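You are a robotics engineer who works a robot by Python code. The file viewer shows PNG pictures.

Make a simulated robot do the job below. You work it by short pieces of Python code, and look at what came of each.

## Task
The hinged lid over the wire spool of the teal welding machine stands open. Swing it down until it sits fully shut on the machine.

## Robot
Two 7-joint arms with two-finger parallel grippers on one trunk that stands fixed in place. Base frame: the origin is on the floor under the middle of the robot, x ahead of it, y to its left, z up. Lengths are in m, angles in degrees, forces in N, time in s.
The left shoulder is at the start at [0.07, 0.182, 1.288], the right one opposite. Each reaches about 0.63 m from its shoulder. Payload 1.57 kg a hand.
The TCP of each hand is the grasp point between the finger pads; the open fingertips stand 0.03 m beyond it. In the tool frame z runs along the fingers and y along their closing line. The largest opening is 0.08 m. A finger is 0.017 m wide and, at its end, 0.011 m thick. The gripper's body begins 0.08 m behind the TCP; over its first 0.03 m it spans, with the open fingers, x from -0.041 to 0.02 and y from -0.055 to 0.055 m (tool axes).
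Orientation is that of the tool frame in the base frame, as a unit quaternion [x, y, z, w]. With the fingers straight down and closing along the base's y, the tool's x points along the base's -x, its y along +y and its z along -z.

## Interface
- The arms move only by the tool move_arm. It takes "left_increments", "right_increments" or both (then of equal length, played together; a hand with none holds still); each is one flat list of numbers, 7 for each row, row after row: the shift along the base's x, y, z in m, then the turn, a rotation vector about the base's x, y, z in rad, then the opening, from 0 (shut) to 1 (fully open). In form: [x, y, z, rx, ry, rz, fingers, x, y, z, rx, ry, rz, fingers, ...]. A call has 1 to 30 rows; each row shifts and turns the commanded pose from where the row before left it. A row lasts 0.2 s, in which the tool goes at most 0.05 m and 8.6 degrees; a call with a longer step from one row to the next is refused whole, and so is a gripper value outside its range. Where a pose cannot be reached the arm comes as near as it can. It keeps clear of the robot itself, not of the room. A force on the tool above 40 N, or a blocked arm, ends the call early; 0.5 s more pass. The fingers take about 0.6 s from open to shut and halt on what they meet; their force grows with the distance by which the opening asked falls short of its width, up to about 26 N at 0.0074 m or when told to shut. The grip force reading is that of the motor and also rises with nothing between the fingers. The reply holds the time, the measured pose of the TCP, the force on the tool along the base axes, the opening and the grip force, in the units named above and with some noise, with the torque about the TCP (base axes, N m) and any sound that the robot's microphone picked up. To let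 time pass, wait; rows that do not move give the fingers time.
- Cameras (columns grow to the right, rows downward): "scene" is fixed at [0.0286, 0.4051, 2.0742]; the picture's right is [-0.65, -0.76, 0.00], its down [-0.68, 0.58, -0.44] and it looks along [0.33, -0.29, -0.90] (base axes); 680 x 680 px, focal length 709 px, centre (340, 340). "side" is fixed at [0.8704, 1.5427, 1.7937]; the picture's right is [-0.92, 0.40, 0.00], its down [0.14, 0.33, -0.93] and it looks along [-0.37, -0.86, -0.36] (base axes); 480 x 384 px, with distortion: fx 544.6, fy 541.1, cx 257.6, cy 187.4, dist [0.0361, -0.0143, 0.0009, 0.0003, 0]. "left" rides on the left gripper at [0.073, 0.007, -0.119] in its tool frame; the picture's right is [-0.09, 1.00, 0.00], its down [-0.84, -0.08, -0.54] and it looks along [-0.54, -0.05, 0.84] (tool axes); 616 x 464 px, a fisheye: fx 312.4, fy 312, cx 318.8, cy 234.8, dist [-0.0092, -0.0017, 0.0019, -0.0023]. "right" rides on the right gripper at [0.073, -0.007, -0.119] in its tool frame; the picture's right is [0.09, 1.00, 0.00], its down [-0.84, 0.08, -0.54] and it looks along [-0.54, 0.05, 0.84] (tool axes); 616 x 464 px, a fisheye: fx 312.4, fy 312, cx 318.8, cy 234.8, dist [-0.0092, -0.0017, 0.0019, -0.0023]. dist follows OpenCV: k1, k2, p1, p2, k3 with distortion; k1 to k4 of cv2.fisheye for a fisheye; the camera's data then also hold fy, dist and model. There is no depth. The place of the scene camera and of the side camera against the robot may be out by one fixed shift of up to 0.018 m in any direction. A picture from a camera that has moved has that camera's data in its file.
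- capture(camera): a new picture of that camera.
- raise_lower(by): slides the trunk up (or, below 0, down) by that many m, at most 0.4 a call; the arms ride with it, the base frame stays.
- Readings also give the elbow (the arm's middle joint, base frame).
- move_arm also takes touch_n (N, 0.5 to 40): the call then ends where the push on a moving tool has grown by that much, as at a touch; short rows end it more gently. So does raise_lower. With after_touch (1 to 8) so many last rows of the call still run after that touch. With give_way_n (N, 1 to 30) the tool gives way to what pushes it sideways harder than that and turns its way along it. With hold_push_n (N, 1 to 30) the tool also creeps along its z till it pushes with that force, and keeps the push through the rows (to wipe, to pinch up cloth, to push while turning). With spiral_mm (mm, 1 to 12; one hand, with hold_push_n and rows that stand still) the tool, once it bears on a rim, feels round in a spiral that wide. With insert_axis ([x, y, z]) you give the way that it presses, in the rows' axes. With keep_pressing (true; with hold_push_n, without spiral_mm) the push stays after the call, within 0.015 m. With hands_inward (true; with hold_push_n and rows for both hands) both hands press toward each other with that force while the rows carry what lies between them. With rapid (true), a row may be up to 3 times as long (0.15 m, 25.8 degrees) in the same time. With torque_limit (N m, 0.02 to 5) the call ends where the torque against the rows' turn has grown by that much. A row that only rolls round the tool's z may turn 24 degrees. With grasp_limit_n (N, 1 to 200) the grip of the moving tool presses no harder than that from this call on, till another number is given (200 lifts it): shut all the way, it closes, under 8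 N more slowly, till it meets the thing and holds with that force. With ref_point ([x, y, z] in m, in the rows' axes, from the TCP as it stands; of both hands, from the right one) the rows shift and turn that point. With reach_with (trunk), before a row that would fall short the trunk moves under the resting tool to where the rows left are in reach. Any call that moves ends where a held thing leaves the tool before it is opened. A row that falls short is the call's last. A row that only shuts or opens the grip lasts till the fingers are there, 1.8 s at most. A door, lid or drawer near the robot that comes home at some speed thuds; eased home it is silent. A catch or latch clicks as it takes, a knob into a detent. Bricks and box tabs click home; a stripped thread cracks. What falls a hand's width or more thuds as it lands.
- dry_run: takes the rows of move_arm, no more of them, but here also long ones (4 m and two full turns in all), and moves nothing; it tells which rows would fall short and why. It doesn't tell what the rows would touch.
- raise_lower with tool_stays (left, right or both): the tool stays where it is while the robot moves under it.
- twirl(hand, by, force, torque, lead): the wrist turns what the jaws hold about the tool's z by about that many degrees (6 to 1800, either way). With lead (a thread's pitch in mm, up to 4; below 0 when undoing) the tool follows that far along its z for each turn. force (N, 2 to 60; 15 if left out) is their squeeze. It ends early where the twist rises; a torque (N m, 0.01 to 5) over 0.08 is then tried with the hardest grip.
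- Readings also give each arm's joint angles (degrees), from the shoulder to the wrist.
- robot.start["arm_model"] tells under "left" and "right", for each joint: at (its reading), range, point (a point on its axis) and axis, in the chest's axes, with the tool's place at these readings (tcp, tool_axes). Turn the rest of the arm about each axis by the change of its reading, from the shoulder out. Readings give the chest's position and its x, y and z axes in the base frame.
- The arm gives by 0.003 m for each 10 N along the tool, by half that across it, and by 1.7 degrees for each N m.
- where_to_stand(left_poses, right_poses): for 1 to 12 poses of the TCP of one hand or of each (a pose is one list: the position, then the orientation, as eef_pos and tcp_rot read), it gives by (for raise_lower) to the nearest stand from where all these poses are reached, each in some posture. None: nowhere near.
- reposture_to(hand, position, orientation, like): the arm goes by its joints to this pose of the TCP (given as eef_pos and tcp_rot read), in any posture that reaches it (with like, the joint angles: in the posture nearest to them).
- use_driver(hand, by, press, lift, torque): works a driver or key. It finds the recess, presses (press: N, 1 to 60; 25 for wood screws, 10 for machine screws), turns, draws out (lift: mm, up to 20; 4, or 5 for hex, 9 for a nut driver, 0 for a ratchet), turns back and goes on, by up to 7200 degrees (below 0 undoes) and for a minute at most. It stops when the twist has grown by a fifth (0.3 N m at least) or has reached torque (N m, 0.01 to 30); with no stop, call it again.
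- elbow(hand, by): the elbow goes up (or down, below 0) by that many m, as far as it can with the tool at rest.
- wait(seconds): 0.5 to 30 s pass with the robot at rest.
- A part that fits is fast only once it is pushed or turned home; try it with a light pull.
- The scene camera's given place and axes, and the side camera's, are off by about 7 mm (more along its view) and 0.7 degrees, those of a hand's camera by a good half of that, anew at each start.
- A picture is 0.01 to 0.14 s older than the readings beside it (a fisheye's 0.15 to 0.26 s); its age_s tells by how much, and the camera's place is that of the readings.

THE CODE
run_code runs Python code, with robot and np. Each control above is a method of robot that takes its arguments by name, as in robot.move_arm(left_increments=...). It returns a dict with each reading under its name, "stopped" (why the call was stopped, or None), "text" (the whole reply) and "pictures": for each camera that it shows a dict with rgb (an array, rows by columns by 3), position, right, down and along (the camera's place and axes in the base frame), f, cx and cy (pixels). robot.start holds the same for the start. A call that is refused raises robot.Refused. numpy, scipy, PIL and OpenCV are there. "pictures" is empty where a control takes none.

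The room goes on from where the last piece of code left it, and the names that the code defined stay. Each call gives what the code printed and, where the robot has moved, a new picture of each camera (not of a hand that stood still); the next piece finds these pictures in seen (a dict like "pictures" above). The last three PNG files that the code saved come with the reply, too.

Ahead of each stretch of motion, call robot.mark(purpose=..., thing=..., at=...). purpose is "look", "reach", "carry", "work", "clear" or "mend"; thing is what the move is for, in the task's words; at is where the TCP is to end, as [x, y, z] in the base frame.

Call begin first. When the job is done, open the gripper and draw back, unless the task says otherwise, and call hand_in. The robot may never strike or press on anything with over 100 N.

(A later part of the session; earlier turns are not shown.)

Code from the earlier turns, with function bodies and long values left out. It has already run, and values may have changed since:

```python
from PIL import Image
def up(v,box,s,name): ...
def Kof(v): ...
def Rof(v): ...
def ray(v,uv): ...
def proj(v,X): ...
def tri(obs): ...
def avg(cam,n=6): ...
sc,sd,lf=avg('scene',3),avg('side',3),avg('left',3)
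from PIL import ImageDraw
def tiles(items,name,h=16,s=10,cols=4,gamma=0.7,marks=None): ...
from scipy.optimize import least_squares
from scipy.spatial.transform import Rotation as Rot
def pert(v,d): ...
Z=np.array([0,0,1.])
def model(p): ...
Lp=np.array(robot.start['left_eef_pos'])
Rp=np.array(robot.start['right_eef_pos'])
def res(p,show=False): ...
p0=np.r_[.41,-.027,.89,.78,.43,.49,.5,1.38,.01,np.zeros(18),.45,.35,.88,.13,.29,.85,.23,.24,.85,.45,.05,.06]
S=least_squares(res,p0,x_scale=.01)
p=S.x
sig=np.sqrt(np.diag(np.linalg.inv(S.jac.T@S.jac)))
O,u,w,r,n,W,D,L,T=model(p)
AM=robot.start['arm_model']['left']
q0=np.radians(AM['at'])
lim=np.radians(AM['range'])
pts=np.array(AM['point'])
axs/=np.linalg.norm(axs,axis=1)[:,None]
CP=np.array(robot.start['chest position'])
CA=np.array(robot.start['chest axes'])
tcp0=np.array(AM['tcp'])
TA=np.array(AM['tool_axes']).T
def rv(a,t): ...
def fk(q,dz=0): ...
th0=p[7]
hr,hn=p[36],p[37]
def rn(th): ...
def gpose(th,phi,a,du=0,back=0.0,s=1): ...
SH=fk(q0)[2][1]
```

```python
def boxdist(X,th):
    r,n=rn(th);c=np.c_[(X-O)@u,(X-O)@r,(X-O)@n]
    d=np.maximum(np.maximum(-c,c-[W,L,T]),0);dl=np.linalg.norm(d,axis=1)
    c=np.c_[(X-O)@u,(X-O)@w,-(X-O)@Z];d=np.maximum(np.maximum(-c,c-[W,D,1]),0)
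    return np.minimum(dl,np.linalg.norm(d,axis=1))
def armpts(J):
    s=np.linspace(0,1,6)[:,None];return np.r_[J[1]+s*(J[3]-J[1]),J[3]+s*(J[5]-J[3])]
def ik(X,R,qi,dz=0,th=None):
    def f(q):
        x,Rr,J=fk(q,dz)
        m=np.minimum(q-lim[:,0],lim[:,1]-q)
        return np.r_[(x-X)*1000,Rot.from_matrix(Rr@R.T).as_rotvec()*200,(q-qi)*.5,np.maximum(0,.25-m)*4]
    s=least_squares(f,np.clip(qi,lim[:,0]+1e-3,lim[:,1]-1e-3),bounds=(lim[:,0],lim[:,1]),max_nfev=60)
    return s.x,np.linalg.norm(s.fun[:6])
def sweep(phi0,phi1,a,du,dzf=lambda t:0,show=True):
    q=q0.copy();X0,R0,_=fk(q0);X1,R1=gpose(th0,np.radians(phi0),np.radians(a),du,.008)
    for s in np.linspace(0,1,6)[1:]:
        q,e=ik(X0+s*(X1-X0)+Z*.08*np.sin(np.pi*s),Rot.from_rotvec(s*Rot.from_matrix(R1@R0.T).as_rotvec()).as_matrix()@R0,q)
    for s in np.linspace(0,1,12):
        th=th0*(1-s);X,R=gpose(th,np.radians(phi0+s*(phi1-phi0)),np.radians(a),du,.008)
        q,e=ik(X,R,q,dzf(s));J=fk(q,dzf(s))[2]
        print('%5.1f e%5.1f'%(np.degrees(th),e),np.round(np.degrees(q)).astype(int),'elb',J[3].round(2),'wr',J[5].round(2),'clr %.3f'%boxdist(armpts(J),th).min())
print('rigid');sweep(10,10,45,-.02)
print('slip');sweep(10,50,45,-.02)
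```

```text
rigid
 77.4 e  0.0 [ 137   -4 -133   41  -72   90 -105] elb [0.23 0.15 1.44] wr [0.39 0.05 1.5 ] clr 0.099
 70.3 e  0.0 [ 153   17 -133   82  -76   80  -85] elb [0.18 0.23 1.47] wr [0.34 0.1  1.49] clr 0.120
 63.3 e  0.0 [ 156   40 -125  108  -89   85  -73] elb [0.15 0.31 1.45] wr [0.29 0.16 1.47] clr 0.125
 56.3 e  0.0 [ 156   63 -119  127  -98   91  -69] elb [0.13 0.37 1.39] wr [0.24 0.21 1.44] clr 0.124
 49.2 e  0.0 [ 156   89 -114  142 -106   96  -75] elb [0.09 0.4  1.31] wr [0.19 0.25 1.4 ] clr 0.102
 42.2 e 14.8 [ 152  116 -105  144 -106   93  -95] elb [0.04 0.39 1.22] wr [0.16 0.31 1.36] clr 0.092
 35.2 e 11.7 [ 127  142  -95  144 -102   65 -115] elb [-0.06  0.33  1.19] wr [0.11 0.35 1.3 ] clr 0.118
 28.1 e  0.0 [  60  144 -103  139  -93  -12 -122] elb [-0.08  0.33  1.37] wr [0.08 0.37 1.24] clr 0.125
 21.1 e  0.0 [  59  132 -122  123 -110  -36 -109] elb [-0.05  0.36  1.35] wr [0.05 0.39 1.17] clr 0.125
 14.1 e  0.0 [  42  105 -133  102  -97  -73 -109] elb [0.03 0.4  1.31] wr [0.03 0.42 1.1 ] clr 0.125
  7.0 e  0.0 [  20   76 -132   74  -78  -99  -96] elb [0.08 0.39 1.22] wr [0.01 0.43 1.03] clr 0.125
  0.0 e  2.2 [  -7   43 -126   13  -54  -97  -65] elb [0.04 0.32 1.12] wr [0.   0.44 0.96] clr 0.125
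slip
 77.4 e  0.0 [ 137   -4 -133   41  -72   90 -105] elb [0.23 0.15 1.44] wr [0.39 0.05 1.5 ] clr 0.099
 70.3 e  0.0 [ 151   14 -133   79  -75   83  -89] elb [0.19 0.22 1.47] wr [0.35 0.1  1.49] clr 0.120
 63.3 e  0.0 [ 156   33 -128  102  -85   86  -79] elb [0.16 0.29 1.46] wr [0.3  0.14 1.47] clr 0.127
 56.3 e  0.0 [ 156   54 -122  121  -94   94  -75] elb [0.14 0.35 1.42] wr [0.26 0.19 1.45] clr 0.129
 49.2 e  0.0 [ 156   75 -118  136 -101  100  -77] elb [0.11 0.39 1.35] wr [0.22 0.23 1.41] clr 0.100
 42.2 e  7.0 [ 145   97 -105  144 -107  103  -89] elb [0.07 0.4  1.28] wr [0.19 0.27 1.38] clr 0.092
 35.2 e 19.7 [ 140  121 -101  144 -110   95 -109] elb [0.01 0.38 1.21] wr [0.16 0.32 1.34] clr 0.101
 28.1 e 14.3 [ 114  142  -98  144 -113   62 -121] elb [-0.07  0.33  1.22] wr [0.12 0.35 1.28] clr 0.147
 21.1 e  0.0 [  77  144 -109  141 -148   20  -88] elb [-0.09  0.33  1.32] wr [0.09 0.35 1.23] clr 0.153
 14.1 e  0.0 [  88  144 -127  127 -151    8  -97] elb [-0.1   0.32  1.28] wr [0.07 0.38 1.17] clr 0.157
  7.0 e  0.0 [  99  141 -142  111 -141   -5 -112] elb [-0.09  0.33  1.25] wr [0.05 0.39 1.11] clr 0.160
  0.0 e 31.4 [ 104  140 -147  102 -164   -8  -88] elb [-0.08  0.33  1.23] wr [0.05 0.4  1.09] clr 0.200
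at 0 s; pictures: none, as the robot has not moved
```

```python
def rows_from(poses,X,R):
    out=[]
    for Xn,Rn,g in poses:
        out+=list(Xn-X)+list(Rot.from_matrix(Rn@R.T).as_rotvec())+[g];X,R=Xn,Rn
    return [float(x) for x in out]
Xs=Lp.copy();Rs=Rot.from_quat(robot.start['left_tcp_rot']).as_matrix()
rad=np.radians
def plan(phi0,phi1,a,du,N=20):
    Xg,Rg=gpose(th0,rad(phi0),rad(a),du,.008)
    d=-np.cos(rad(phi0))*rn(th0)[0]-np.sin(rad(phi0))*rn(th0)[1]
    ps=[(Xs+[0,0,.06],Rs,.5),(Xg-.08*d,Rg,.4),(Xg,Rg,.4)]
    for s in np.linspace(0,1,N+1)[1:]:
        ps.append((*gpose(th0*(1-s),rad(phi0+s*(phi1-phi0)),rad(a),du,.008),0))
    return ps
for c in [(10,10,45,-.02),(5,35,35,-.025),(0,35,30,-.025),(5,5,35,-.025)]:
    o=robot.dry_run(left_increments=rows_from(plan(*c),Xs,Rs));print(c,o['text'],'\n')
print(o.keys())
sweep(5,35,35,-.025)
print();sweep(10,10,42,-.025,lambda s:-.2 if s>.3 else 0)
```

```text
(10, 10, 45, -0.02) left hand would fall short: row 1, 2, 3, 11, 12, 13, 14, 15, 16, 17, 18, 19, 20, 21, 22, 23 (row 1: the arm would meet the robot's body; short by 0.053 m and 0.0 degrees; the last pose is in reach with the trunk moved by -0.05 m; with reach_with the robot looks for a place from which the rows are in reach) 

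(5, 35, 35, -0.025) left hand would fall short: row 1, 2, 3, 19, 20, 21, 22, 23 (row 1: the arm would meet the robot's body; short by 0.053 m and 0.0 degrees; another posture of the arm reaches the last pose; with reach_with the robot looks for a place from which the rows are in reach) 

(0, 35, 30, -0.025) left hand would fall short: row 1, 2, 3, 19, 20, 21, 22, 23 (row 1: the arm would meet the robot's body; short by 0.053 m and 0.0 degrees; another posture of the arm reaches the last pose; with reach_with the robot looks for a place from which the rows are in reach) 

(5, 5, 35, -0.025) left hand would fall short: row 1, 2, 3, 15, 16, 17, 18, 19, 20, 21, 22, 23 (row 1: the arm would meet the robot's body; short by 0.053 m and 0.0 degrees; the last pose is in reach with the trunk moved by -0.1 m; with reach_with the robot looks for a place from which the rows are in reach) 

dict_keys(['stopped', 'text', 'left hand would fall short', 'pictures'])
 77.4 e  0.0 [ 136   -4 -133   29  -62   92 -112] elb [0.23 0.15 1.43] wr [0.4  0.08 1.52] clr 0.113
 70.3 e  0.0 [ 152   19 -133   74  -66   81  -94] elb [0.18 0.24 1.47] wr [0.35 0.13 1.51] clr 0.139
 63.3 e  0.0 [ 156   40 -125   98  -78   84  -84] elb [0.15 0.31 1.45] wr [0.3  0.18 1.49] clr 0.144
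 56.3 e  0.0 [ 156   62 -118  117  -87   91  -81] elb [0.13 0.36 1.39] wr [0.26 0.22 1.46] clr 0.133
 49.2 e  0.0 [ 156   84 -112  131  -93   97  -84] elb [0.1  0.4  1.33] wr [0.21 0.27 1.43] clr 0.101
 42.2 e  0.0 [ 155  107 -108  139  -98  100  -96] elb [0.06 0.4  1.25] wr [0.17 0.31 1.39] clr 0.091
 35.2 e  0.0 [ 152  130 -102  142 -101   99 -115] elb [0.02 0.36 1.18] wr [0.14 0.34 1.34] clr 0.089
 28.1 e  0.0 [ 117  145  -96  137  -94   63 -131] elb [-0.08  0.32  1.21] wr [0.1  0.37 1.28] clr 0.153
 21.1 e  0.0 [  89  147 -108  127  -70   27 -161] elb [-0.1   0.32  1.28] wr [0.08 0.4  1.23] clr 0.164
 14.1 e 13.8 [ 102  147 -121  115  -69   31 -172] elb [-0.1   0.32  1.24] wr [0.07 0.42 1.18] clr 0.171
  7.0 e 37.6 [ 112  147 -130  107  -74   31 -172] elb [-0.09  0.31  1.21] wr [0.07 0.42 1.13] clr 0.183
  0.0 e 62.1 [ 121  147 -140   98  -78   27 -172] elb [-0.07  0.31  1.18] wr [0.07 0.42 1.09] clr 0.198

 77.4 e  0.0 [ 136   -6 -133   35  -69   92 -109] elb [0.23 0.14 1.43] wr [0.4  0.05 1.51] clr 0.101
 70.3 e  0.0 [ 153   17 -133   80  -72   81  -88] elb [0.18 0.23 1.47] wr [0.34 0.11 1.5 ] clr 0.127
 63.3 e  0.0 [ 156   40 -124  106  -86   85  -76] elb [0.15 0.31 1.45] wr [0.29 0.16 1.47] clr 0.131
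 56.3 e  0.0 [ 156   64 -117  126  -95   91  -72] elb [0.13 0.37 1.39] wr [0.24 0.21 1.44] clr 0.130
 49.2 e  0.0 [ 163   51  -96   81  -88  110 -101] elb [0.12 0.34 1.23] wr [0.19 0.26 1.41] clr 0.091
 42.2 e  0.0 [160  70 -86 100 -89 113 -96] elb [0.1  0.38 1.18] wr [0.15 0.3  1.36] clr 0.093
 35.2 e  0.0 [156  89 -76 113 -87 112 -97] elb [0.08 0.4  1.11] wr [0.11 0.34 1.3 ] clr 0.086
 28.1 e  0.0 [ 140  111  -63  121  -82  102 -104] elb [0.02 0.39 1.05] wr [0.08 0.37 1.24] clr 0.067
 21.1 e  0.0 [ 148  130  -71  124  -80   97 -116] elb [-0.    0.36  0.99] wr [0.05 0.4  1.18] clr 0.062
 14.1 e  0.0 [ 158  146  -76  121  -81   98 -130] elb [0.   0.32 0.93] wr [0.02 0.42 1.11] clr 0.060
  7.0 e 24.8 [ 170  147  -76  105  -86  111 -143] elb [0.03 0.32 0.92] wr [0.01 0.47 1.06] clr 0.026
  0.0 e 44.8 [ 170  147  -76   78  -89  114 -165] elb [0.03 0.32 0.92] wr [-0.    0.51  0.97] clr 0.032
at 0 s; pictures: scene, side
```

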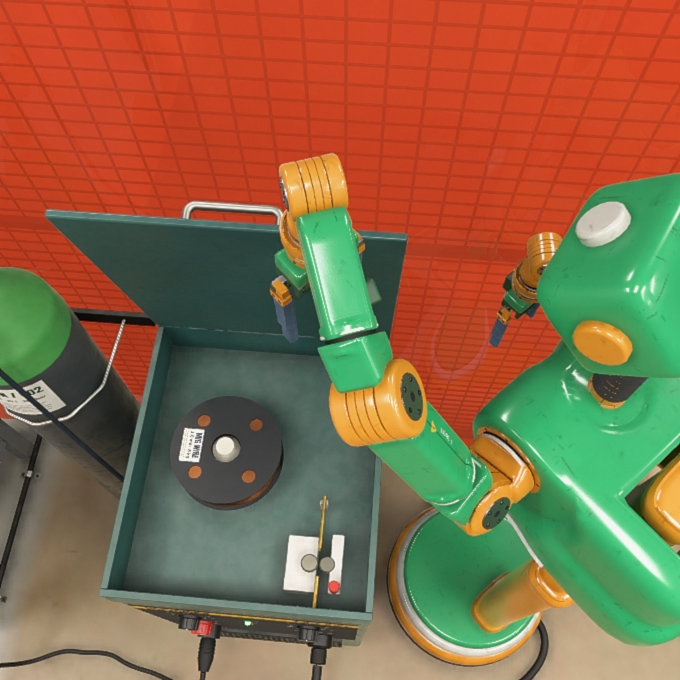

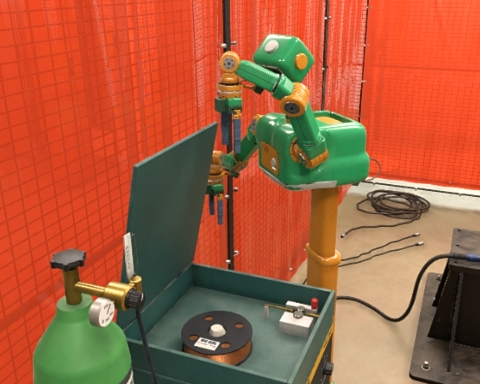

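```python
import time
def p7(X,R): return [float(x) for x in np.r_[X,Rot.from_matrix(R).as_quat()]]
t=time.time()
o=robot.where_to_stand(left_poses=[p7(*gpose(th0,rad(10),rad(45),-.02,.008))]);print(o,time.time()-t)
for s in (1,-1):
  for phi in(-10,0,10,20):
    line=[]
    for a in(30,40,50,60,70):
        o=robot.where_to_stand(left_poses=[p7(*gpose(th0,rad(phi),rad(a),-.02,.008,s))])
        line.append({k:v for k,v in o.items() if k not in('text','pictures','stopped')})
    print(s,phi,line)
print(time.time()-t)
```

```text
{'stopped': None, 'text': 'by: None', 'by': None, 'pictures': {}} 0.113006591796875
1 -10 [{'by': 0.0}, {'by': 0.0}, {'by': 0.0}, {'by': 0.0}, {'by': 0.0}]
1 0 [{'by': None}, {'by': 0.0}, {'by': 0.0}, {'by': 0.0}, {'by': 0.0}]
1 10 [{'by': None}, {'by': None}, {'by': 0.0}, {'by': 0.0}, {'by': 0.0}]
1 20 [{'by': None}, {'by': None}, {'by': None}, {'by': 0.0}, {'by': 0.0}]
-1 -10 [{'by': 0.0}, {'by': 0.0}, {'by': 0.0}, {'by': 0.0}, {'by': 0.0}]
-1 0 [{'by': None}, {'by': 0.0}, {'by': 0.0}, {'by': 0.0}, {'by': 0.0}]
-1 10 [{'by': None}, {'by': None}, {'by': 0.0}, {'by': 0.0}, {'by': 0.0}]
-1 20 [{'by': None}, {'by': None}, {'by': None}, {'by': 0.0}, {'by': 0.0}]
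4.777775287628174
at 0 s; pictures: scene, side
```

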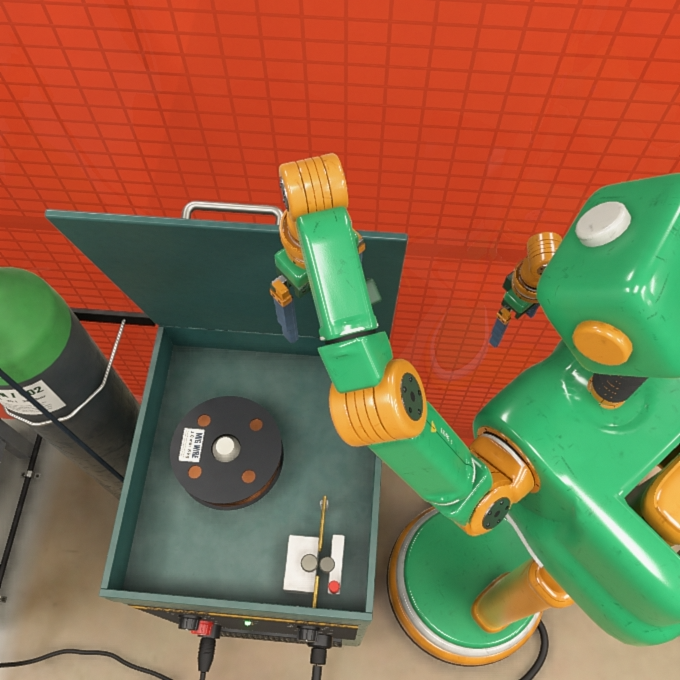

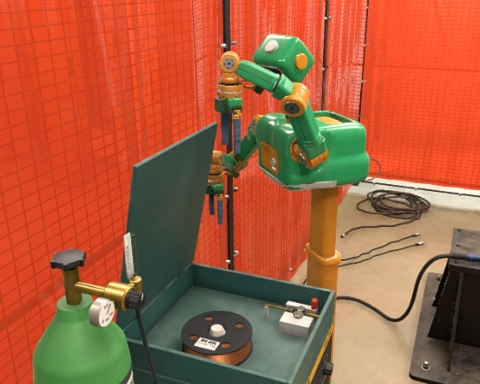

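```python
def lpose(th,phi,a,du,dr=0,dn=0,back=.008):
    X,R=gpose(rad(th),rad(phi),rad(a),du,back);r,n=rn(rad(th));return X+dr*r+dn*n,R
TH=np.degrees(th0)
def lc(X,th=None):
    r,n=rn(th0 if th is None else rad(th));return np.array([(X-O)@u,(X-O)@r,(X-O)@n]).T
print('start tcp',lc(Xs),'wrist',lc(Xs+.21*Z))
def approach(phi0,a0,du):
    return [(*lpose(TH,0,48,du-.035,.085,-.11),.5),(*lpose(TH,0,58,du-.01,.085,-.03),.4),(*lpose(TH,phi0,a0+8,du,.05,0.003),.4),(*lpose(TH,phi0,a0,du),.4)]
for X,R,g in approach(5,46,-.02): print(X,np.linalg.norm(X-.21*R[:,2]-SH))
def plan2(phis,As,du,N=20):
    ps=approach(phis[0],As[0],du)
    for s in np.linspace(0,1,N+1)[1:]:
        ps.append((*lpose(TH*(1-s),np.interp(s,np.linspace(0,1,len(phis)),phis),np.interp(s,np.linspace(0,1,len(As)),As),du),0))
    return ps
t=time.time()
for phis in [(5,5),(5,5,30),(5,5,45),(5,30),(5,45),(5,70)]:
    for As in [(46,46),(46,35,46),(46,35,35),(46,30,15)]:
        o=robot.dry_run(left_increments=rows_from(plan2(phis,As,-.02),Xs,Rs));print(phis,As,o['text'][:210])
print(time.time()-t)
```

```text
start tcp [ 0.0974  0.5114 -0.0863] wrist [ 0.0974  0.7163 -0.0403]
[0.3882 0.2166 1.4115] 0.32529055289959957
[0.4608 0.1785 1.4279] 0.36889846382890285
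[0.4965 0.1576 1.4015] 0.40085249490706176
[0.5026 0.1525 1.3529] 0.3959494958012209
(5, 5) (46, 46) left hand would fall short: row 12, 13, 14, 15, 16, 17, 18, 19, 20, 21, 22, 23, 24 (row 12: joint 4 at its end (1 is at the shoulder); short by 0.03 m and 4.0 degrees; the last pose is in reach with the trunk m
(5, 5) (46, 35, 46) left hand would fall short: row 17, 18, 19, 20, 21, 22, 23, 24 (row 17: joint 2, 7 at its end (1 is at the shoulder); short by 0.02 m and 3.0 degrees; the last pose is in reach with the trunk moved by -0.1 m; w
(5, 5) (46, 35, 35) left hand would fall short: row 17, 18, 19, 20, 21, 22, 23, 24 (row 17: joint 2, 7 at its end (1 is at the shoulder); short by 0.008 m and 1.0 degrees; the last pose is in reach with the trunk moved by -0.1 m; 
(5, 5) (46, 30, 15) left hand would fall short: row 19, 20, 21, 22, 23, 24 (row 19: joint 2, 7 at its end (1 is at the shoulder); short by 0.026 m and 3.0 degrees; the last pose is in reach with the trunk moved by -0.25 m; with re
(5, 5, 30) (46, 46) left hand would fall short: row 12, 13, 14, 15, 16, 17, 18, 19, 20, 21, 22, 23, 24 (row 12: joint 4 at its end (1 is at the shoulder); short by 0.03 m and 4.0 degrees; another posture of the arm reaches the las
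(5, 5, 30) (46, 35, 46) left hand would fall short: row 18, 19, 20, 21, 22, 23, 24 (row 18: joint 2, 7 at its end (1 is at the shoulder); short by 0.021 m and 1.0 degrees; another posture of the arm reaches the last pose; with reach_w
(5, 5, 30) (46, 35, 35) left hand would fall short: row 18, 19, 20, 21, 22, 23, 24 (row 18: joint 2, 7 at its end (1 is at the shoulder); short by 0.008 m and 0.0 degrees; another posture of the arm reaches the last pose; with reach_w
(5, 5, 30) (46, 30, 15) left hand would fall short: row 20, 21, 22, 23, 24 (row 20: joint 2, 7 at its end (1 is at the shoulder); short by 0.021 m and 1.0 degrees; the last pose is in reach with the trunk moved by -0.1 m; with reach_w
(5, 5, 45) (46, 46) left hand would fall short: row 12, 13, 14, 15, 16, 17, 18, 19, 20, 21, 22, 23, 24 (row 12: joint 4 at its end (1 is at the shoulder); short by 0.03 m and 4.0 degrees; another posture of the arm reaches the las
(5, 5, 45) (46, 35, 46) left hand would fall short: row 19, 20, 21, 22, 23, 24 (row 19: joint 2, 7 at its end (1 is at the shoulder); short by 0.011 m and 0.0 degrees; another posture of the arm reaches the last pose; with reach_with 
(5, 5, 45) (46, 35, 35) left hand would fall short: row 20, 21, 22, 23, 24 (row 20: joint 2, 7 at its end (1 is at the shoulder); short by 0.031 m and 0.0 degrees; another posture of the arm reaches the last pose; with reach_with the 
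(5, 5, 45) (46, 30, 15) left hand would fall short: row 21, 22, 23, 24 (row 21: joint 2, 7 at its end (1 is at the shoulder); short by 0.021 m and 1.0 degrees; another posture of the arm reaches the last pose; with reach_with the robo
(5, 30) (46, 46) left hand would fall short: row 12, 13, 14, 15, 16, 17, 18, 19, 20, 21, 22, 23, 24 (row 12: joint 4 at its end (1 is at the shoulder); short by 0.011 m and 1.0 degrees; another posture of the arm reaches the la
(5, 30) (46, 35, 46) left hand would fall short: row 19, 20, 21, 22, 23, 24 (row 19: joint 2, 7 at its end (1 is at the shoulder); short by 0.016 m and 2.0 degrees; another posture of the arm reaches the last pose; with reach_with 
(5, 30) (46, 35, 35) left hand would fall short: row 19, 20, 21, 22, 23, 24 (row 19: joint 2, 7 at its end (1 is at the shoulder); short by 0.007 m and 1.0 degrees; another posture of the arm reaches the last pose; with reach_with 
(5, 30) (46, 30, 15) left hand would fall short: row 20, 21, 22, 23, 24 (row 20: joint 2, 7 at its end (1 is at the shoulder); short by 0.004 m and 0.0 degrees; the last pose is in reach with the trunk moved by -0.1 m; with reach_w
(5, 45) (46, 46) left hand would fall short: row 13, 14, 15, 16, 17, 18, 19, 20, 21, 22, 23, 24 (row 13: joint 4 at its end (1 is at the shoulder); short by 0.031 m and 2.0 degrees; another posture of the arm reaches the last p
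(5, 45) (46, 35, 46) every row is in reach
(5, 45) (46, 35, 35) left hand would fall short: row 21, 22, 23, 24 (row 21: joint 2, 7 at its end (1 is at the shoulder); short by 0.011 m and 1.0 degrees; another posture of the arm reaches the last pose; with reach_with the robo
(5, 45) (46, 30, 15) left hand would fall short: row 22, 23, 24 (row 22: joint 2, 7 at its end (1 is at the shoulder); short by 0.03 m and 2.0 degrees; another posture of the arm reaches the last pose; with reach_with the robot loo
(5, 70) (46, 46) left hand would fall short: row 13, 14, 15, 16, 17, 18, 19, 20, 21, 22, 23, 24 (row 13: joint 4 at its end (1 is at the shoulder); short by 0.012 m and 0.0 degrees; another posture of the arm reaches the last p
(5, 70) (46, 35, 46) left hand would fall short: row 16, 17, 18, 19, 20, 21, 24 (row 16: joint 4 at its end (1 is at the shoulder); short by 0.021 m and 1.0 degrees; another posture of the arm reaches the last pose; with reach_with
(5, 70) (46, 35, 35) every row is in reach
(5, 70) (46, 30, 15) every row is in reach
10.440392017364502
at 0 s; pictures: scene, side
```

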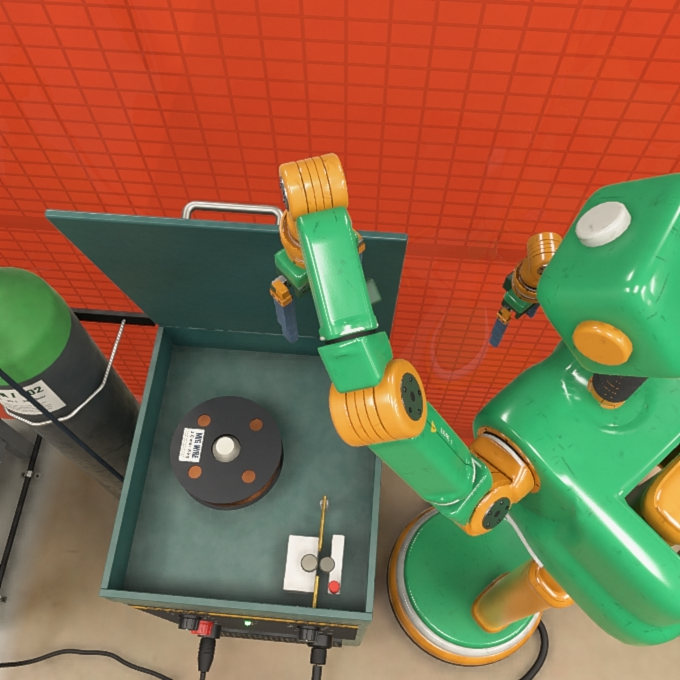

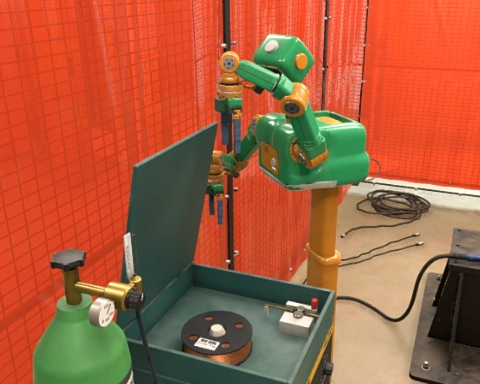

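```python
from scipy.interpolate import CubicSpline, PchipInterpolator
def grid(x,y,z,k=5): return np.array(np.meshgrid(np.linspace(*x,k),np.linspace(*y,k),np.linspace(*z,2*k))).reshape(3,-1).T
def handpts(g):
    h=g*.04
    return {'fing':np.r_[grid((-.0085,.0085),(h,h+.011),(0,.03)),grid((-.0085,.0085),(-h-.011,-h),(0,.03)),grid((-.011,.011),(h,h+.015),(-.08,0)),grid((-.011,.011),(-h-.015,-h),(-.08,0))],
            'body':np.r_[grid((-.041,.02),(-.055,.055),(-.11,-.08),9),grid((-.04,.04),(-.04,.04),(-.24,-.11))],
            'cam':grid((.055,.091),(-.013,.027),(-.14,-.11))}
def handledist(X,th):
    c=lc(X,th);uu=c[:,0]-W/2
    d1=np.sqrt(np.maximum(abs(uu)-.06,0)**2+(c[:,1]-hr)**2+(c[:,2]-hn)**2)
    d2=np.sqrt((abs(uu)-.06)**2+(c[:,1]-hr)**2+np.maximum(c[:,2]-hn,0)**2+np.minimum(c[:,2],0)**2)
    return np.minimum(d1,d2)-.006
def clr(X,R,g,th):
    o={k:round(float(boxdist(X+v@R.T,rad(th)).min()),3) for k,v in handpts(g).items()}
    o['handle']=round(float(handledist(X+handpts(g)['fing']@R.T,th).min()),3);return o
def spline(way,ts,N):
    Xw=np.array([x[0] for x in way]);R0=way[0][1]
    V=np.array([Rot.from_matrix(x[1]@R0.T).as_rotvec() for x in way]);G=[x[2] for x in way]
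    fx,fv,fg=CubicSpline(ts,Xw,bc_type='natural'),CubicSpline(ts,V,bc_type='natural'),PchipInterpolator(ts,G)
    s=np.linspace(0,1,N+1)[1:];s=.5*s+.5*(3*s**2-2*s**3)
    return [(fx(t),Rot.from_rotvec(fv(t)).as_matrix()@R0,float(np.clip(fg(t),0,1))) for t in s]
DU=-.02
way=[(Xs,Rs,1.),(*lpose(TH,0,44,DU-.04,.08,-.108),.5),(*lpose(TH,0,57,DU-.012,.085,-.04),.38),(*lpose(TH,3,56,DU-.003,.066,.002),.38)]
A1=spline(way,[0,.55,.82,1],16)
for X,R,g in A1: print(lc(X).round(3),round(g,2),clr(X,R,g,TH),round(np.linalg.norm(X-.21*R[:,2]-SH),3))
rw=np.array(rows_from(A1,Xs,Rs)).reshape(-1,7);print(np.linalg.norm(rw[:,:3],axis=1).max(),np.degrees(np.linalg.norm(rw[:,3:6],axis=1)).max())
print(robot.dry_run(left_increments=rows_from(A1,Xs,Rs))['text'])
print('grasp',clr(*lpose(TH,5,46,DU),.38,TH))
def swing(phis,As,du,ss):
    fp=PchipInterpolator(np.linspace(0,1,len(phis)),phis);fa=PchipInterpolator(np.linspace(0,1,len(As)),As)
    return [(*lpose(TH*(1-s),float(fp(s)),float(fa(s)),du),0) for s in ss]
for phis in [(5,50),(5,60),(5,70),(5,25,60),(5,25,70),(5,80)]:
    for As in [(46,33,40),(46,33,33),(46,30,30),(46,28,22)]:
        ps=A1[3::4]+[(*lpose(TH,5,46,DU),.38)]+swing(phis,As,DU,np.linspace(0,1,26)[1:])
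        o=robot.dry_run(left_increments=rows_from(ps,Xs,Rs));print(phis,As,o['text'][:170])
```

```text
[ 0.101  0.514 -0.087] 0.96 {'fing': 0.04, 'body': 0.072, 'cam': 0.15, 'handle': 0.091} 0.386
[ 0.106  0.518 -0.089] 0.9 {'fing': 0.042, 'body': 0.08, 'cam': 0.15, 'handle': 0.082} 0.378
[ 0.111  0.522 -0.09 ] 0.84 {'fing': 0.043, 'body': 0.088, 'cam': 0.149, 'handle': 0.073} 0.369
[ 0.117  0.527 -0.091] 0.77 {'fing': 0.046, 'body': 0.093, 'cam': 0.145, 'handle': 0.066} 0.359
[ 0.124  0.532 -0.09 ] 0.71 {'fing': 0.05, 'body': 0.093, 'cam': 0.138, 'handle': 0.063} 0.349
[ 0.132  0.537 -0.087] 0.64 {'fing': 0.049, 'body': 0.092, 'cam': 0.123, 'handle': 0.063} 0.341
[ 0.14   0.542 -0.081] 0.58 {'fing': 0.047, 'body': 0.09, 'cam': 0.106, 'handle': 0.062} 0.335
[ 0.148  0.547 -0.071] 0.53 {'fing': 0.04, 'body': 0.087, 'cam': 0.088, 'handle': 0.061} 0.332
[ 0.157  0.551 -0.056] 0.48 {'fing': 0.031, 'body': 0.085, 'cam': 0.069, 'handle': 0.061} 0.333
[ 0.165  0.555 -0.038] 0.44 {'fing': 0.023, 'body': 0.082, 'cam': 0.051, 'handle': 0.065} 0.339
[ 0.173  0.556 -0.019] 0.4 {'fing': 0.024, 'body': 0.078, 'cam': 0.038, 'handle': 0.069} 0.348
[ 0.179  0.555 -0.   ] 0.38 {'fing': 0.023, 'body': 0.074, 'cam': 0.031, 'handle': 0.064} 0.358
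[0.183 0.55  0.016] 0.38 {'fing': 0.019, 'body': 0.068, 'cam': 0.025, 'handle': 0.057} 0.37
[0.186 0.545 0.029] 0.38 {'fing': 0.014, 'body': 0.063, 'cam': 0.02, 'handle': 0.051} 0.381
[0.188 0.539 0.04 ] 0.38 {'fing': 0.009, 'body': 0.06, 'cam': 0.017, 'handle': 0.046} 0.39
[0.189 0.534 0.048] 0.38 {'fing': 0.012, 'body': 0.057, 'cam': 0.017, 'handle': 0.043} 0.398
0.020954966242609573 9.199211466942563
every row is in reach
grasp {'fing': 0.006, 'body': 0.006, 'cam': 0.011, 'handle': 0.009}
(5, 50) (46, 33, 40) left hand would fall short: row 28, 29, 30 (row 28: joint 2, 7 at its end (1 is at the shoulder); short by 0.027 m and 2.0 degrees; another posture of the arm reaches the
(5, 50) (46, 33, 33) left hand would fall short: row 28, 29, 30 (row 28: joint 2, 7 at its end (1 is at the shoulder); short by 0.027 m and 2.0 degrees; another posture of the arm reaches the
(5, 50) (46, 30, 30) left hand would fall short: row 28, 29, 30 (row 28: joint 2, 7 at its end (1 is at the shoulder); short by 0.027 m and 2.0 degrees; another posture of the arm reaches the
(5, 50) (46, 28, 22) left hand would fall short: row 28, 29, 30 (row 28: joint 2, 7 at its end (1 is at the shoulder); short by 0.026 m and 1.0 degrees; another posture of the arm reaches the
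(5, 60) (46, 33, 40) left hand would fall short: row 30 (row 30: joint 2, 7 at its end (1 is at the shoulder); short by 0.009 m and 1.0 degrees; another posture of the arm reaches the last po
(5, 60) (46, 33, 33) left hand would fall short: row 30 (row 30: joint 2, 7 at its end (1 is at the shoulder); short by 0.018 m and 1.0 degrees; another posture of the arm reaches the last po
(5, 60) (46, 30, 30) left hand would fall short: row 30 (row 30: joint 2, 7 at its end (1 is at the shoulder); short by 0.024 m and 1.0 degrees; another posture of the arm reaches the last po
(5, 60) (46, 28, 22) left hand would fall short: row 30 (row 30: joint 2, 7 at its end (1 is at the shoulder); short by 0.018 m and 3.0 degrees; another posture of the arm reaches the last po
(5, 70) (46, 33, 40) every row is in reach
(5, 70) (46, 33, 33) every row is in reach
(5, 70) (46, 30, 30) every row is in reach
(5, 70) (46, 28, 22) every row is in reach
(5, 25, 60) (46, 33, 40) left hand would fall short: row 30 (row 30: joint 2, 7 at its end (1 is at the shoulder); short by 0.018 m and 1.0 degrees; another posture of the arm reaches the last po
(5, 25, 60) (46, 33, 33) left hand would fall short: row 30 (row 30: joint 2, 7 at its end (1 is at the shoulder); short by 0.026 m and 0.0 degrees; another posture of the arm reaches the last po
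(5, 25, 60) (46, 30, 30) left hand would fall short: row 29, 30 (row 29: joint 2, 7 at its end (1 is at the shoulder); short by 0.009 m and 0.0 degrees; another posture of the arm reaches the las
(5, 25, 60) (46, 28, 22) left hand would fall short: row 29, 30 (row 29: joint 2, 7 at its end (1 is at the shoulder); short by 0.018 m and 0.0 degrees; another posture of the arm reaches the las
(5, 25, 70) (46, 33, 40) every row is in reach
(5, 25, 70) (46, 33, 33) every row is in reach
(5, 25, 70) (46, 30, 30) every row is in reach
(5, 25, 70) (46, 28, 22) every row is in reach
(5, 80) (46, 33, 40) every row is in reach
(5, 80) (46, 33, 33) every row is in reach
(5, 80) (46, 30, 30) every row is in reach
(5, 80) (46, 28, 22) every row is in reach
at 0 s; pictures: scene, side
```

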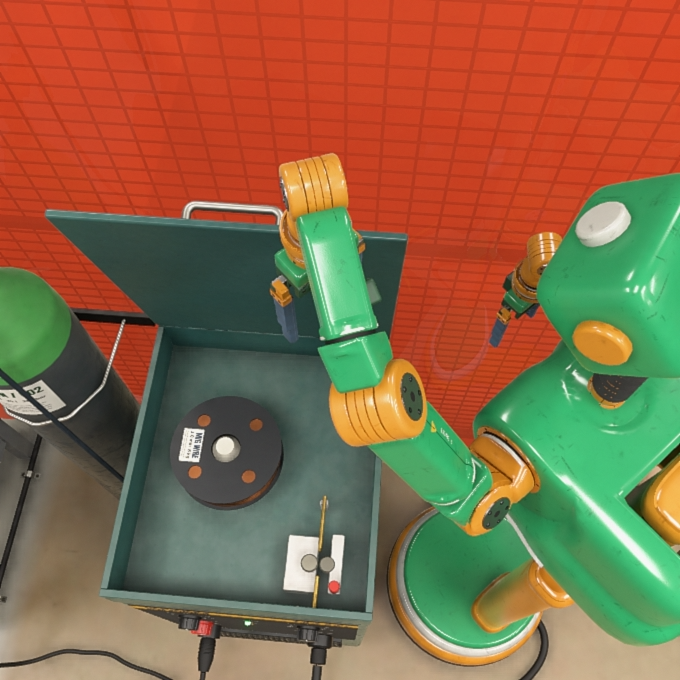

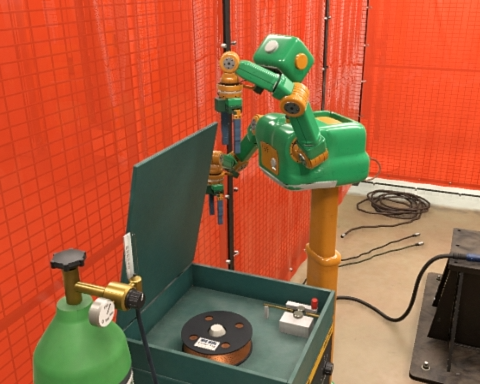

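```python
way=[(Xs,Rs,1.),(*lpose(TH,0,44,DU-.04,.08,-.108),.5),(*lpose(TH,0,57,DU-.012,.088,-.04),.38),(*lpose(TH,2,57,DU-.003,.074,.002),.38)]
A1=spline(way,[0,.56,.83,1],18)
print(min(min(clr(X,R,g,TH).values()) for X,R,g in A1))
rw=rows_from(A1,Xs,Rs)
t=robot.dry_run(left_increments=rw)['text'];print(t)
if t.startswith('every'):
    robot.mark(purpose='reach',thing='handle of the hinged lid',at=[float(x) for x in lpose(TH,5,46,DU)[0]])
    o=robot.move_arm(left_increments=rw);print(o['text']);Xc,Rc=A1[-1][:2];print(p7(Xc,Rc))
```

```text
0.015
every row is in reach
time: 4.8
left_eef_pos: [0.4892, 0.16, 1.4263]
left_tcp_rot: [-0.378, 0.79, 0.11, 0.47]
left_contact_force: [-0.1, 0.1, 0.4]
left_moment: [0.01, -0.01, 0.01]
left_width: 0.03
left_finger_force: 0.0
left_joint angles: [145.4, 2.6, -119.8, 53.2, -89.5, 93.2, -95.6]
left_elbow: [0.2018, 0.1714, 1.4606]
right_eef_pos: [0.2599, -0.1832, 0.9807]
right_tcp_rot: [0.001, 1.0, 0.0, -0.001]
right_contact_force: [-0.1, 0.0, 0.4]
right_moment: [-0.01, 0.0, -0.03]
right_width: 0.08
right_finger_force: 0.1
right_joint angles: [10.3, 39.4, -26.0, 132.2, 45.0, -115.3, 48.5]
right_elbow: [0.1216, -0.3116, 1.1171]
left joints allow a turn about the tool's z of: [70.0, -270.0]
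trunk travel left (down, up): [-0.925, 0.015]
chest position: [0.0027, 0.0001, 1.287]
chest axes: [[1.0, 0.0, -0.0022], [0.0, 1.0, 0.0006], [0.0022, -0.0006, 1.0]]
[0.4897078055491279, 0.1597695523584591, 1.4242775140202997, -0.3771238643101335, 0.79083653974232, 0.10743877801322275, 0.469906445322057]
at 5 s; pictures: scene, left, side
```

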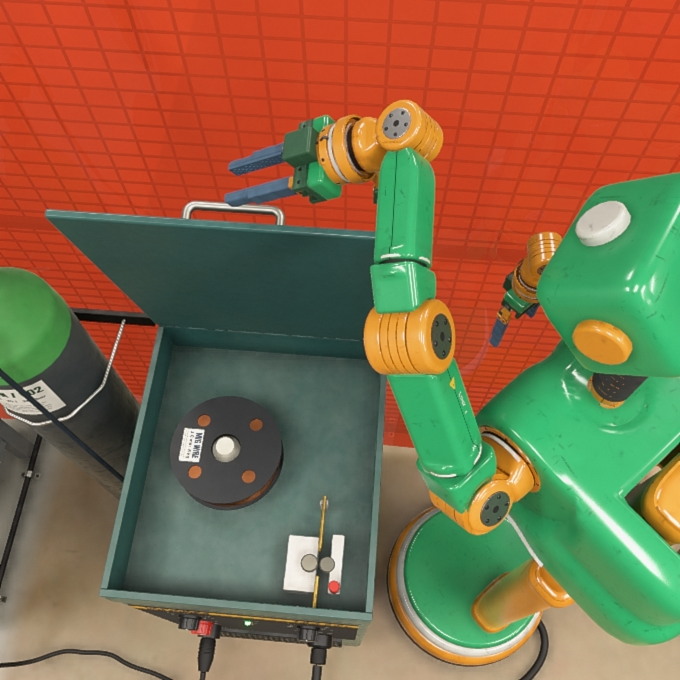

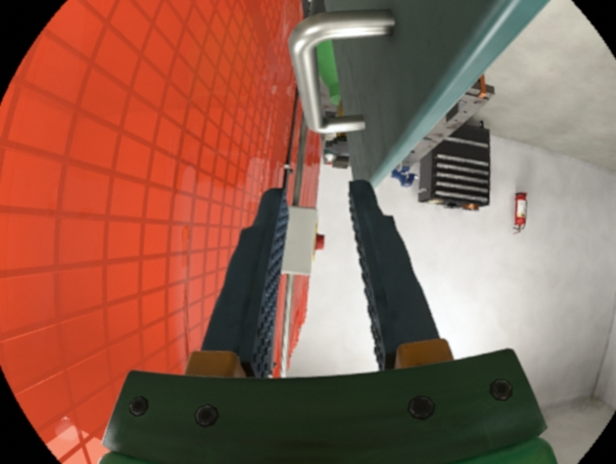

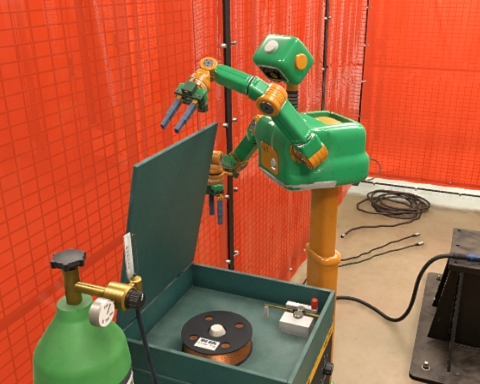

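```python
l2=avg('left',3);s2=avg('scene',2);d2=avg('side',2)
def overlay(v,th,box,s,name,extra=[]):
    r,n=rn(rad(th));im=Image.fromarray(v['rgb']).crop(box);im=im.resize((im.width*s,im.height*s),Image.BICUBIC);d=ImageDraw.Draw(im)
    H=O+hr*r+hn*n+W/2*u
    segs=[(H-.06*u,H+.06*u),(H-.06*u,H-.06*u-(hn-T)*n),(H+.06*u,H+.06*u-(hn-T)*n),(O+L*r,O+L*r+W*u),(O+L*r+T*n,O+L*r+W*u+T*n),(O+T*n,O+L*r+T*n),(O+W*u+T*n,O+L*r+W*u+T*n)]+extra
    for a,b in segs:
        q=(proj(v,a+np.linspace(0,1,40)[:,None]*(b-a))-box[:2])*s;d.line([tuple(x) for x in q],fill='yellow',width=1)
    im.save(name)
overlay(l2,TH,(260,0,560,230),4,'a.png')
scC=lambda v:pert(v,p[9:15]);sdC=lambda v:pert(v,p[15:21])
Xm=np.array(o['left_eef_pos']);Rm=Rot.from_quat(o['left_tcp_rot']).as_matrix()
fe=[(Xm+Rm@[0,s*.0205,.03],Xm+Rm@[0,s*.0205,-.03]) for s in(1,-1)]
overlay(scC(s2),TH,(160,100,420,260),5,'b.png',fe)
overlay(sdC(d2),TH,(120,50,260,180),7,'c.png',fe)
print(lc(l2['position']))
```

```text
[0.0476 0.5465 0.0401]
at 5 s; pictures: a.png, b.png, c.png
```

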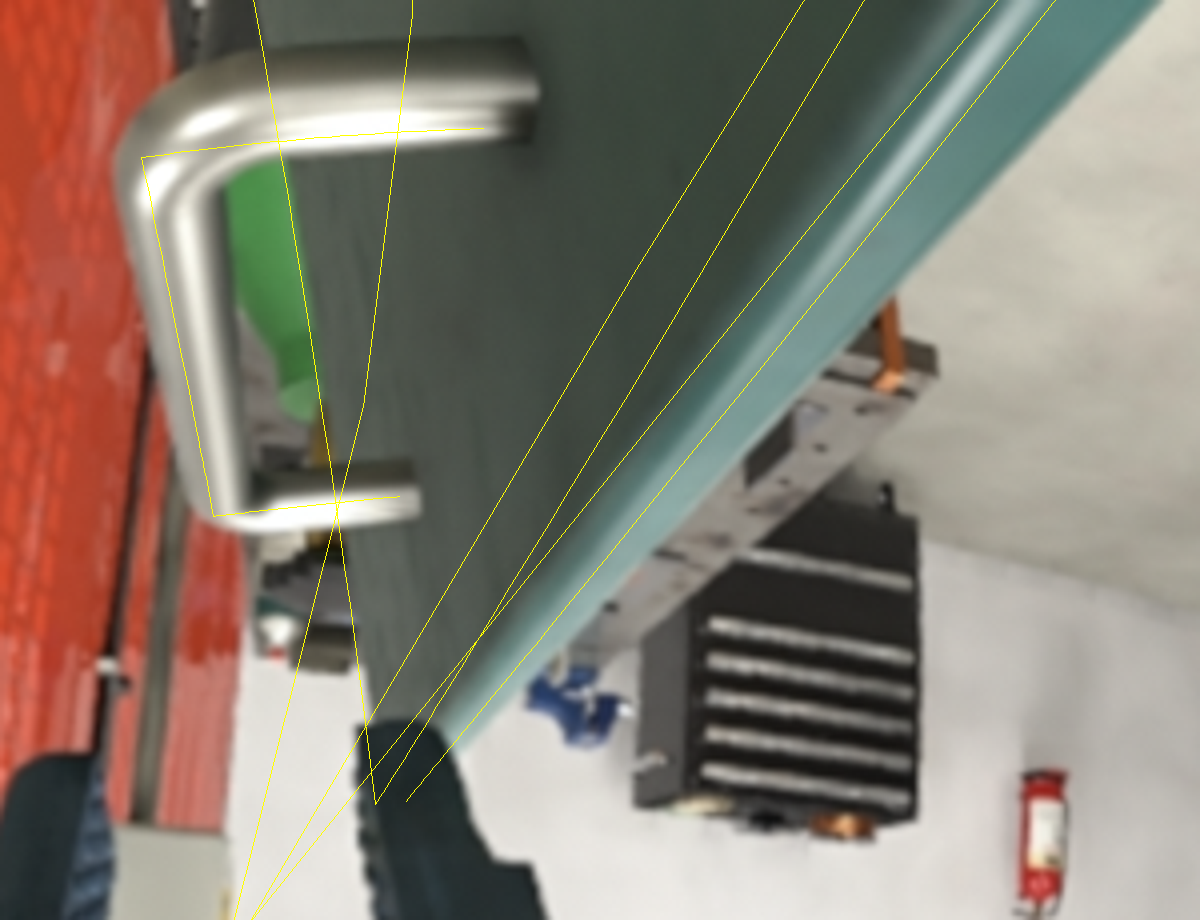

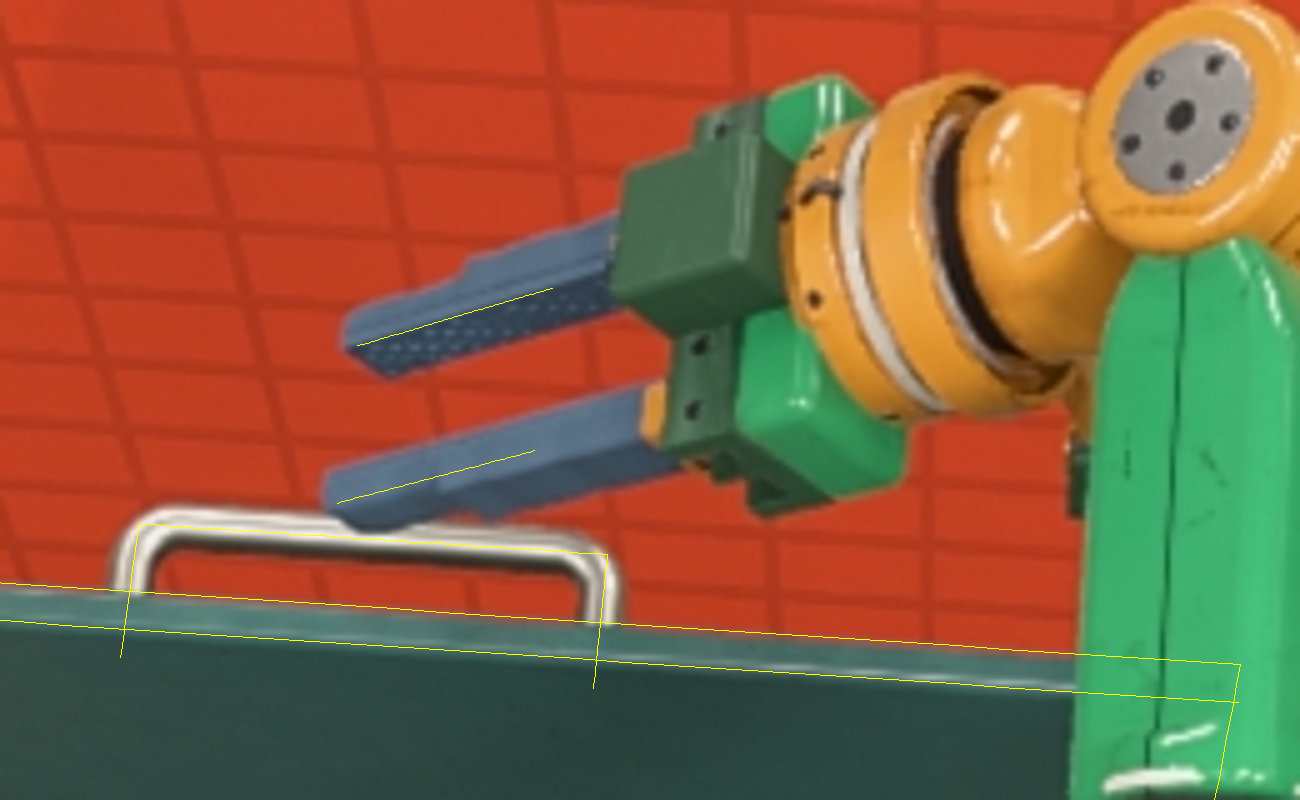

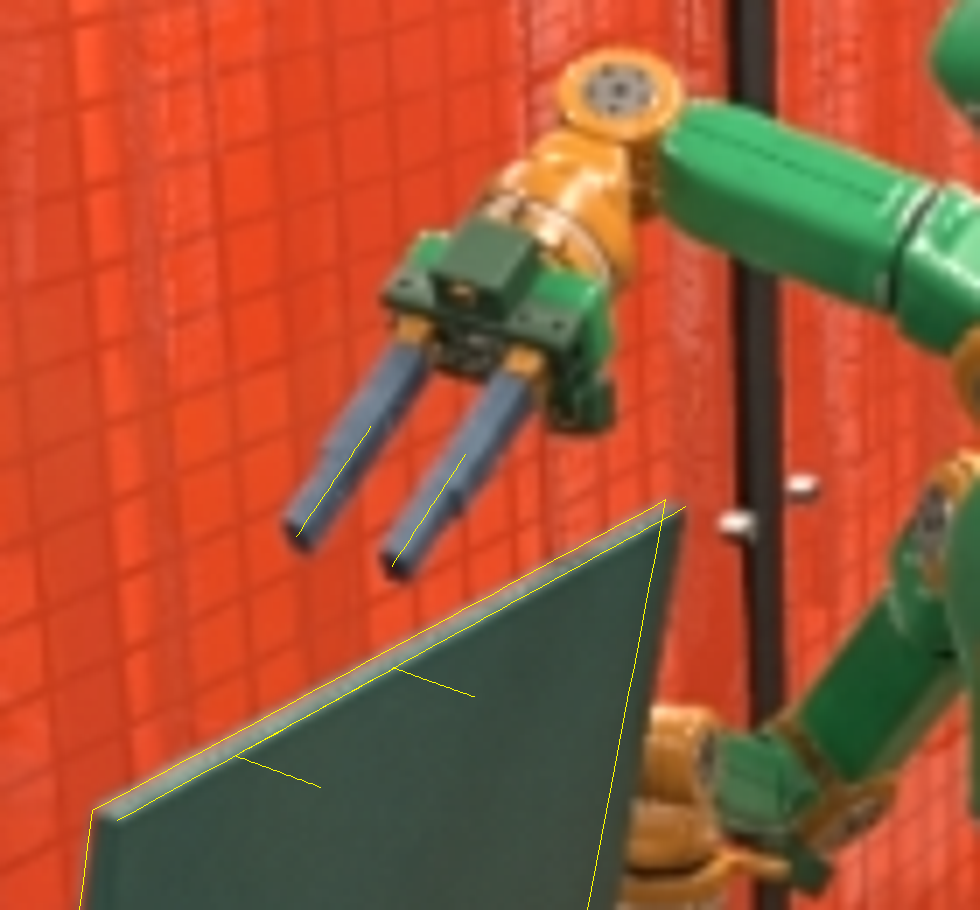

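```python
def pertH(v,Rt,d):  # offsets given in the start pose's base axes, carried with the tool
    M=Rt@Rs.T;return pert(v,np.r_[M@d[:3],M@d[3:]])
print(proj(l2,[Xm+Rm@[.0085,s*.015,.03] for s in(-1,1)]),proj(pertH(l2,Rm,p[21:27]),[Xm+Rm@[.0085,s*.015,.03] for s in(-1,1)]))
print(proj(lf,[Xs+Rs@[.0085,s*.04,.03] for s in(-1,1)]),proj(pertH(lf,Rs,p[21:27]),[Xs+Rs@[.0085,s*.04,.03] for s in(-1,1)]))
print(Rm.T@(l2['position']-Xm),Rs.T@(lf['position']-Xs))
def dcurve(v,A,B,uv):
    q=proj(v,A+np.linspace(0,1,200)[:,None]*(B-A));i=min(np.argmin(np.linalg.norm(q-uv,axis=1)),198)
    t=q[i+1]-q[i];t/=np.linalg.norm(t);d=np.array(uv)-q[i];return t[0]*d[1]-t[1]*d[0]
def res2(x,show=False):
    p=x[:39];O,u,w,r,n,W,D,L,T=model(p);hr,hn,hw=p[36:39];H=O+hr*r+hn*n+W/2*u
    a,b=pert(sc,p[9:15]),pert(sd,p[15:21]);c1=pertH(lf,Rs,p[21:27]);c=pert(pertH(l2,Rm,p[21:27]),x[39:45])
    k=lambda X,Y:(260+X/4,Y/4)
    ob=[(c,H-hw*u-(hn-T)*n,k(528,90),1.5),(c,H+hw*u-(hn-T)*n,k(416,488),1),
        (c,Xm+Rm@[.0085,-.015,.03],(283.5,188),3),(c,Xm+Rm@[.0085,.015,.03],(349.3,181.5),3),
        (c1,Xs+Rs@[.0085,-.04,.03],(235.5,192.7),3),(c1,Xs+Rs@[.0085,.04,.03],(398.5,177),3),
        (b,Xm+Rm@[0,-.0205,.03],(120+298/7,50+535/7),.7),(b,Xm+Rm@[0,.0205,.03],(120+395/7,50+564/7),.7),
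        (a,Xm+Rm@[0,-.0205,.03],(160+364/5,100+347/5),1.2),(a,Xm+Rm@[0,.0205,.03],(160+345/5,100+503/5),1.2)]
    e=[(proj(v,X)[0]-uv)/s for v,X,uv,s in ob]
    e2=[dcurve(c,H-hw*u,H+hw*u,k(186,300))/.7,dcurve(c,H-hw*u,H+hw*u,k(211,450))/.7,
        dcurve(c,O+L*r+.1*u,O+L*r+W*u,k(1165,0))/2,dcurve(c,O+L*r+.1*u,O+L*r+W*u,k(822,372))/1.5,dcurve(c,O+L*r+.1*u,O+L*r+W*u,k(470,748))/1]
    if show: print(np.round([x*o[3] for x,o in zip(e,ob)],1).tolist(),np.round(e2,1))
    return np.r_[res(p),np.concatenate(e),e2,x[39:42]/.0015,x[42:45]/.003]
S=least_squares(res2,np.r_[p,np.zeros(6)],x_scale=.01);res2(S.x,True)
old=O+hr*rn(th0)[0]+hn*rn(th0)[1]+W/2*u
p=S.x[:39];sig=np.sqrt(np.diag(np.linalg.inv(S.jac.T@S.jac)))
print(S.cost,p[:9],np.degrees(p[[3,7]]),sig[:9],p[21:27],p[36:],sig[36:39],sep='\n')
O,u,w,r,n,W,D,L,T=model(p);th0=p[7];TH=np.degrees(th0);hr,hn=p[36:38]
print(O+hr*r+hn*n+W/2*u,old,lc(old))
for phi,a,bk in[(5,46,.008),(5,45,.012),(6,46,.012),(7,47,.012)]:
    X,R=lpose(TH,phi,a,DU,back=bk);print(phi,a,bk,clr(X,R,.38,TH),np.linalg.norm(X-.21*R[:,2]-SH),robot.dry_run(left_increments=rows_from([(X,R,.38)],Xc,Rc))['text'])
```

```text
[[286.6331 190.0098]
 [343.4711 185.2804]] [[278.7133 189.8463]
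 [337.5456 184.5726]]
[[246.4372 192.5353]
 [396.1081 180.1602]] [[237.4907 192.7485]
 [392.4087 178.9682]]
[ 0.0753  0.0084 -0.1198] [ 0.0745  0.0051 -0.1197]
[[-1.0, 0.4], [0.2, -0.2], [3.2, 0.6], [-2.3, 1.8], [4.7, -1.0], [-1.4, 0.7], [-0.4, 0.3], [-0.5, 0.4], [-0.3, -0.5], [-0.5, -0.4]] [-0.1  0.1 -0.2 -0.1 -0.2]
23.704468814092202
[ 0.4078 -0.0247  0.8843  0.788   0.4378  0.4943  0.51    1.3472  0.0094]
[45.1509 77.1865]
[0.002  0.0022 0.0026 0.0031 0.0018 0.0029 0.0028 0.0052 0.0007]
[ 0.004   0.0006 -0.0069  0.0047 -0.0008 -0.0035]
[0.4653 0.0462 0.0601]
[0.0029 0.0007 0.0006]
[0.521  0.1714 1.3483] [0.5213 0.1703 1.3473] [0.2183 0.4642 0.0471]
5 46 0.008 {'fing': 0.007, 'body': 0.005, 'cam': 0.011, 'handle': 0.009} 0.39531315459639454 every row is in reach
5 45 0.012 {'fing': 0.007, 'body': 0.01, 'cam': 0.012, 'handle': 0.009} 0.39763114347418926 every row is in reach
6 46 0.012 {'fing': 0.007, 'body': 0.009, 'cam': 0.012, 'handle': 0.009} 0.39778066402205625 every row is in reach
7 47 0.012 {'fing': 0.007, 'body': 0.008, 'cam': 0.012, 'handle': 0.009} 0.39787958559451325 every row is in reach
at 5 s; pictures: scene, side
```

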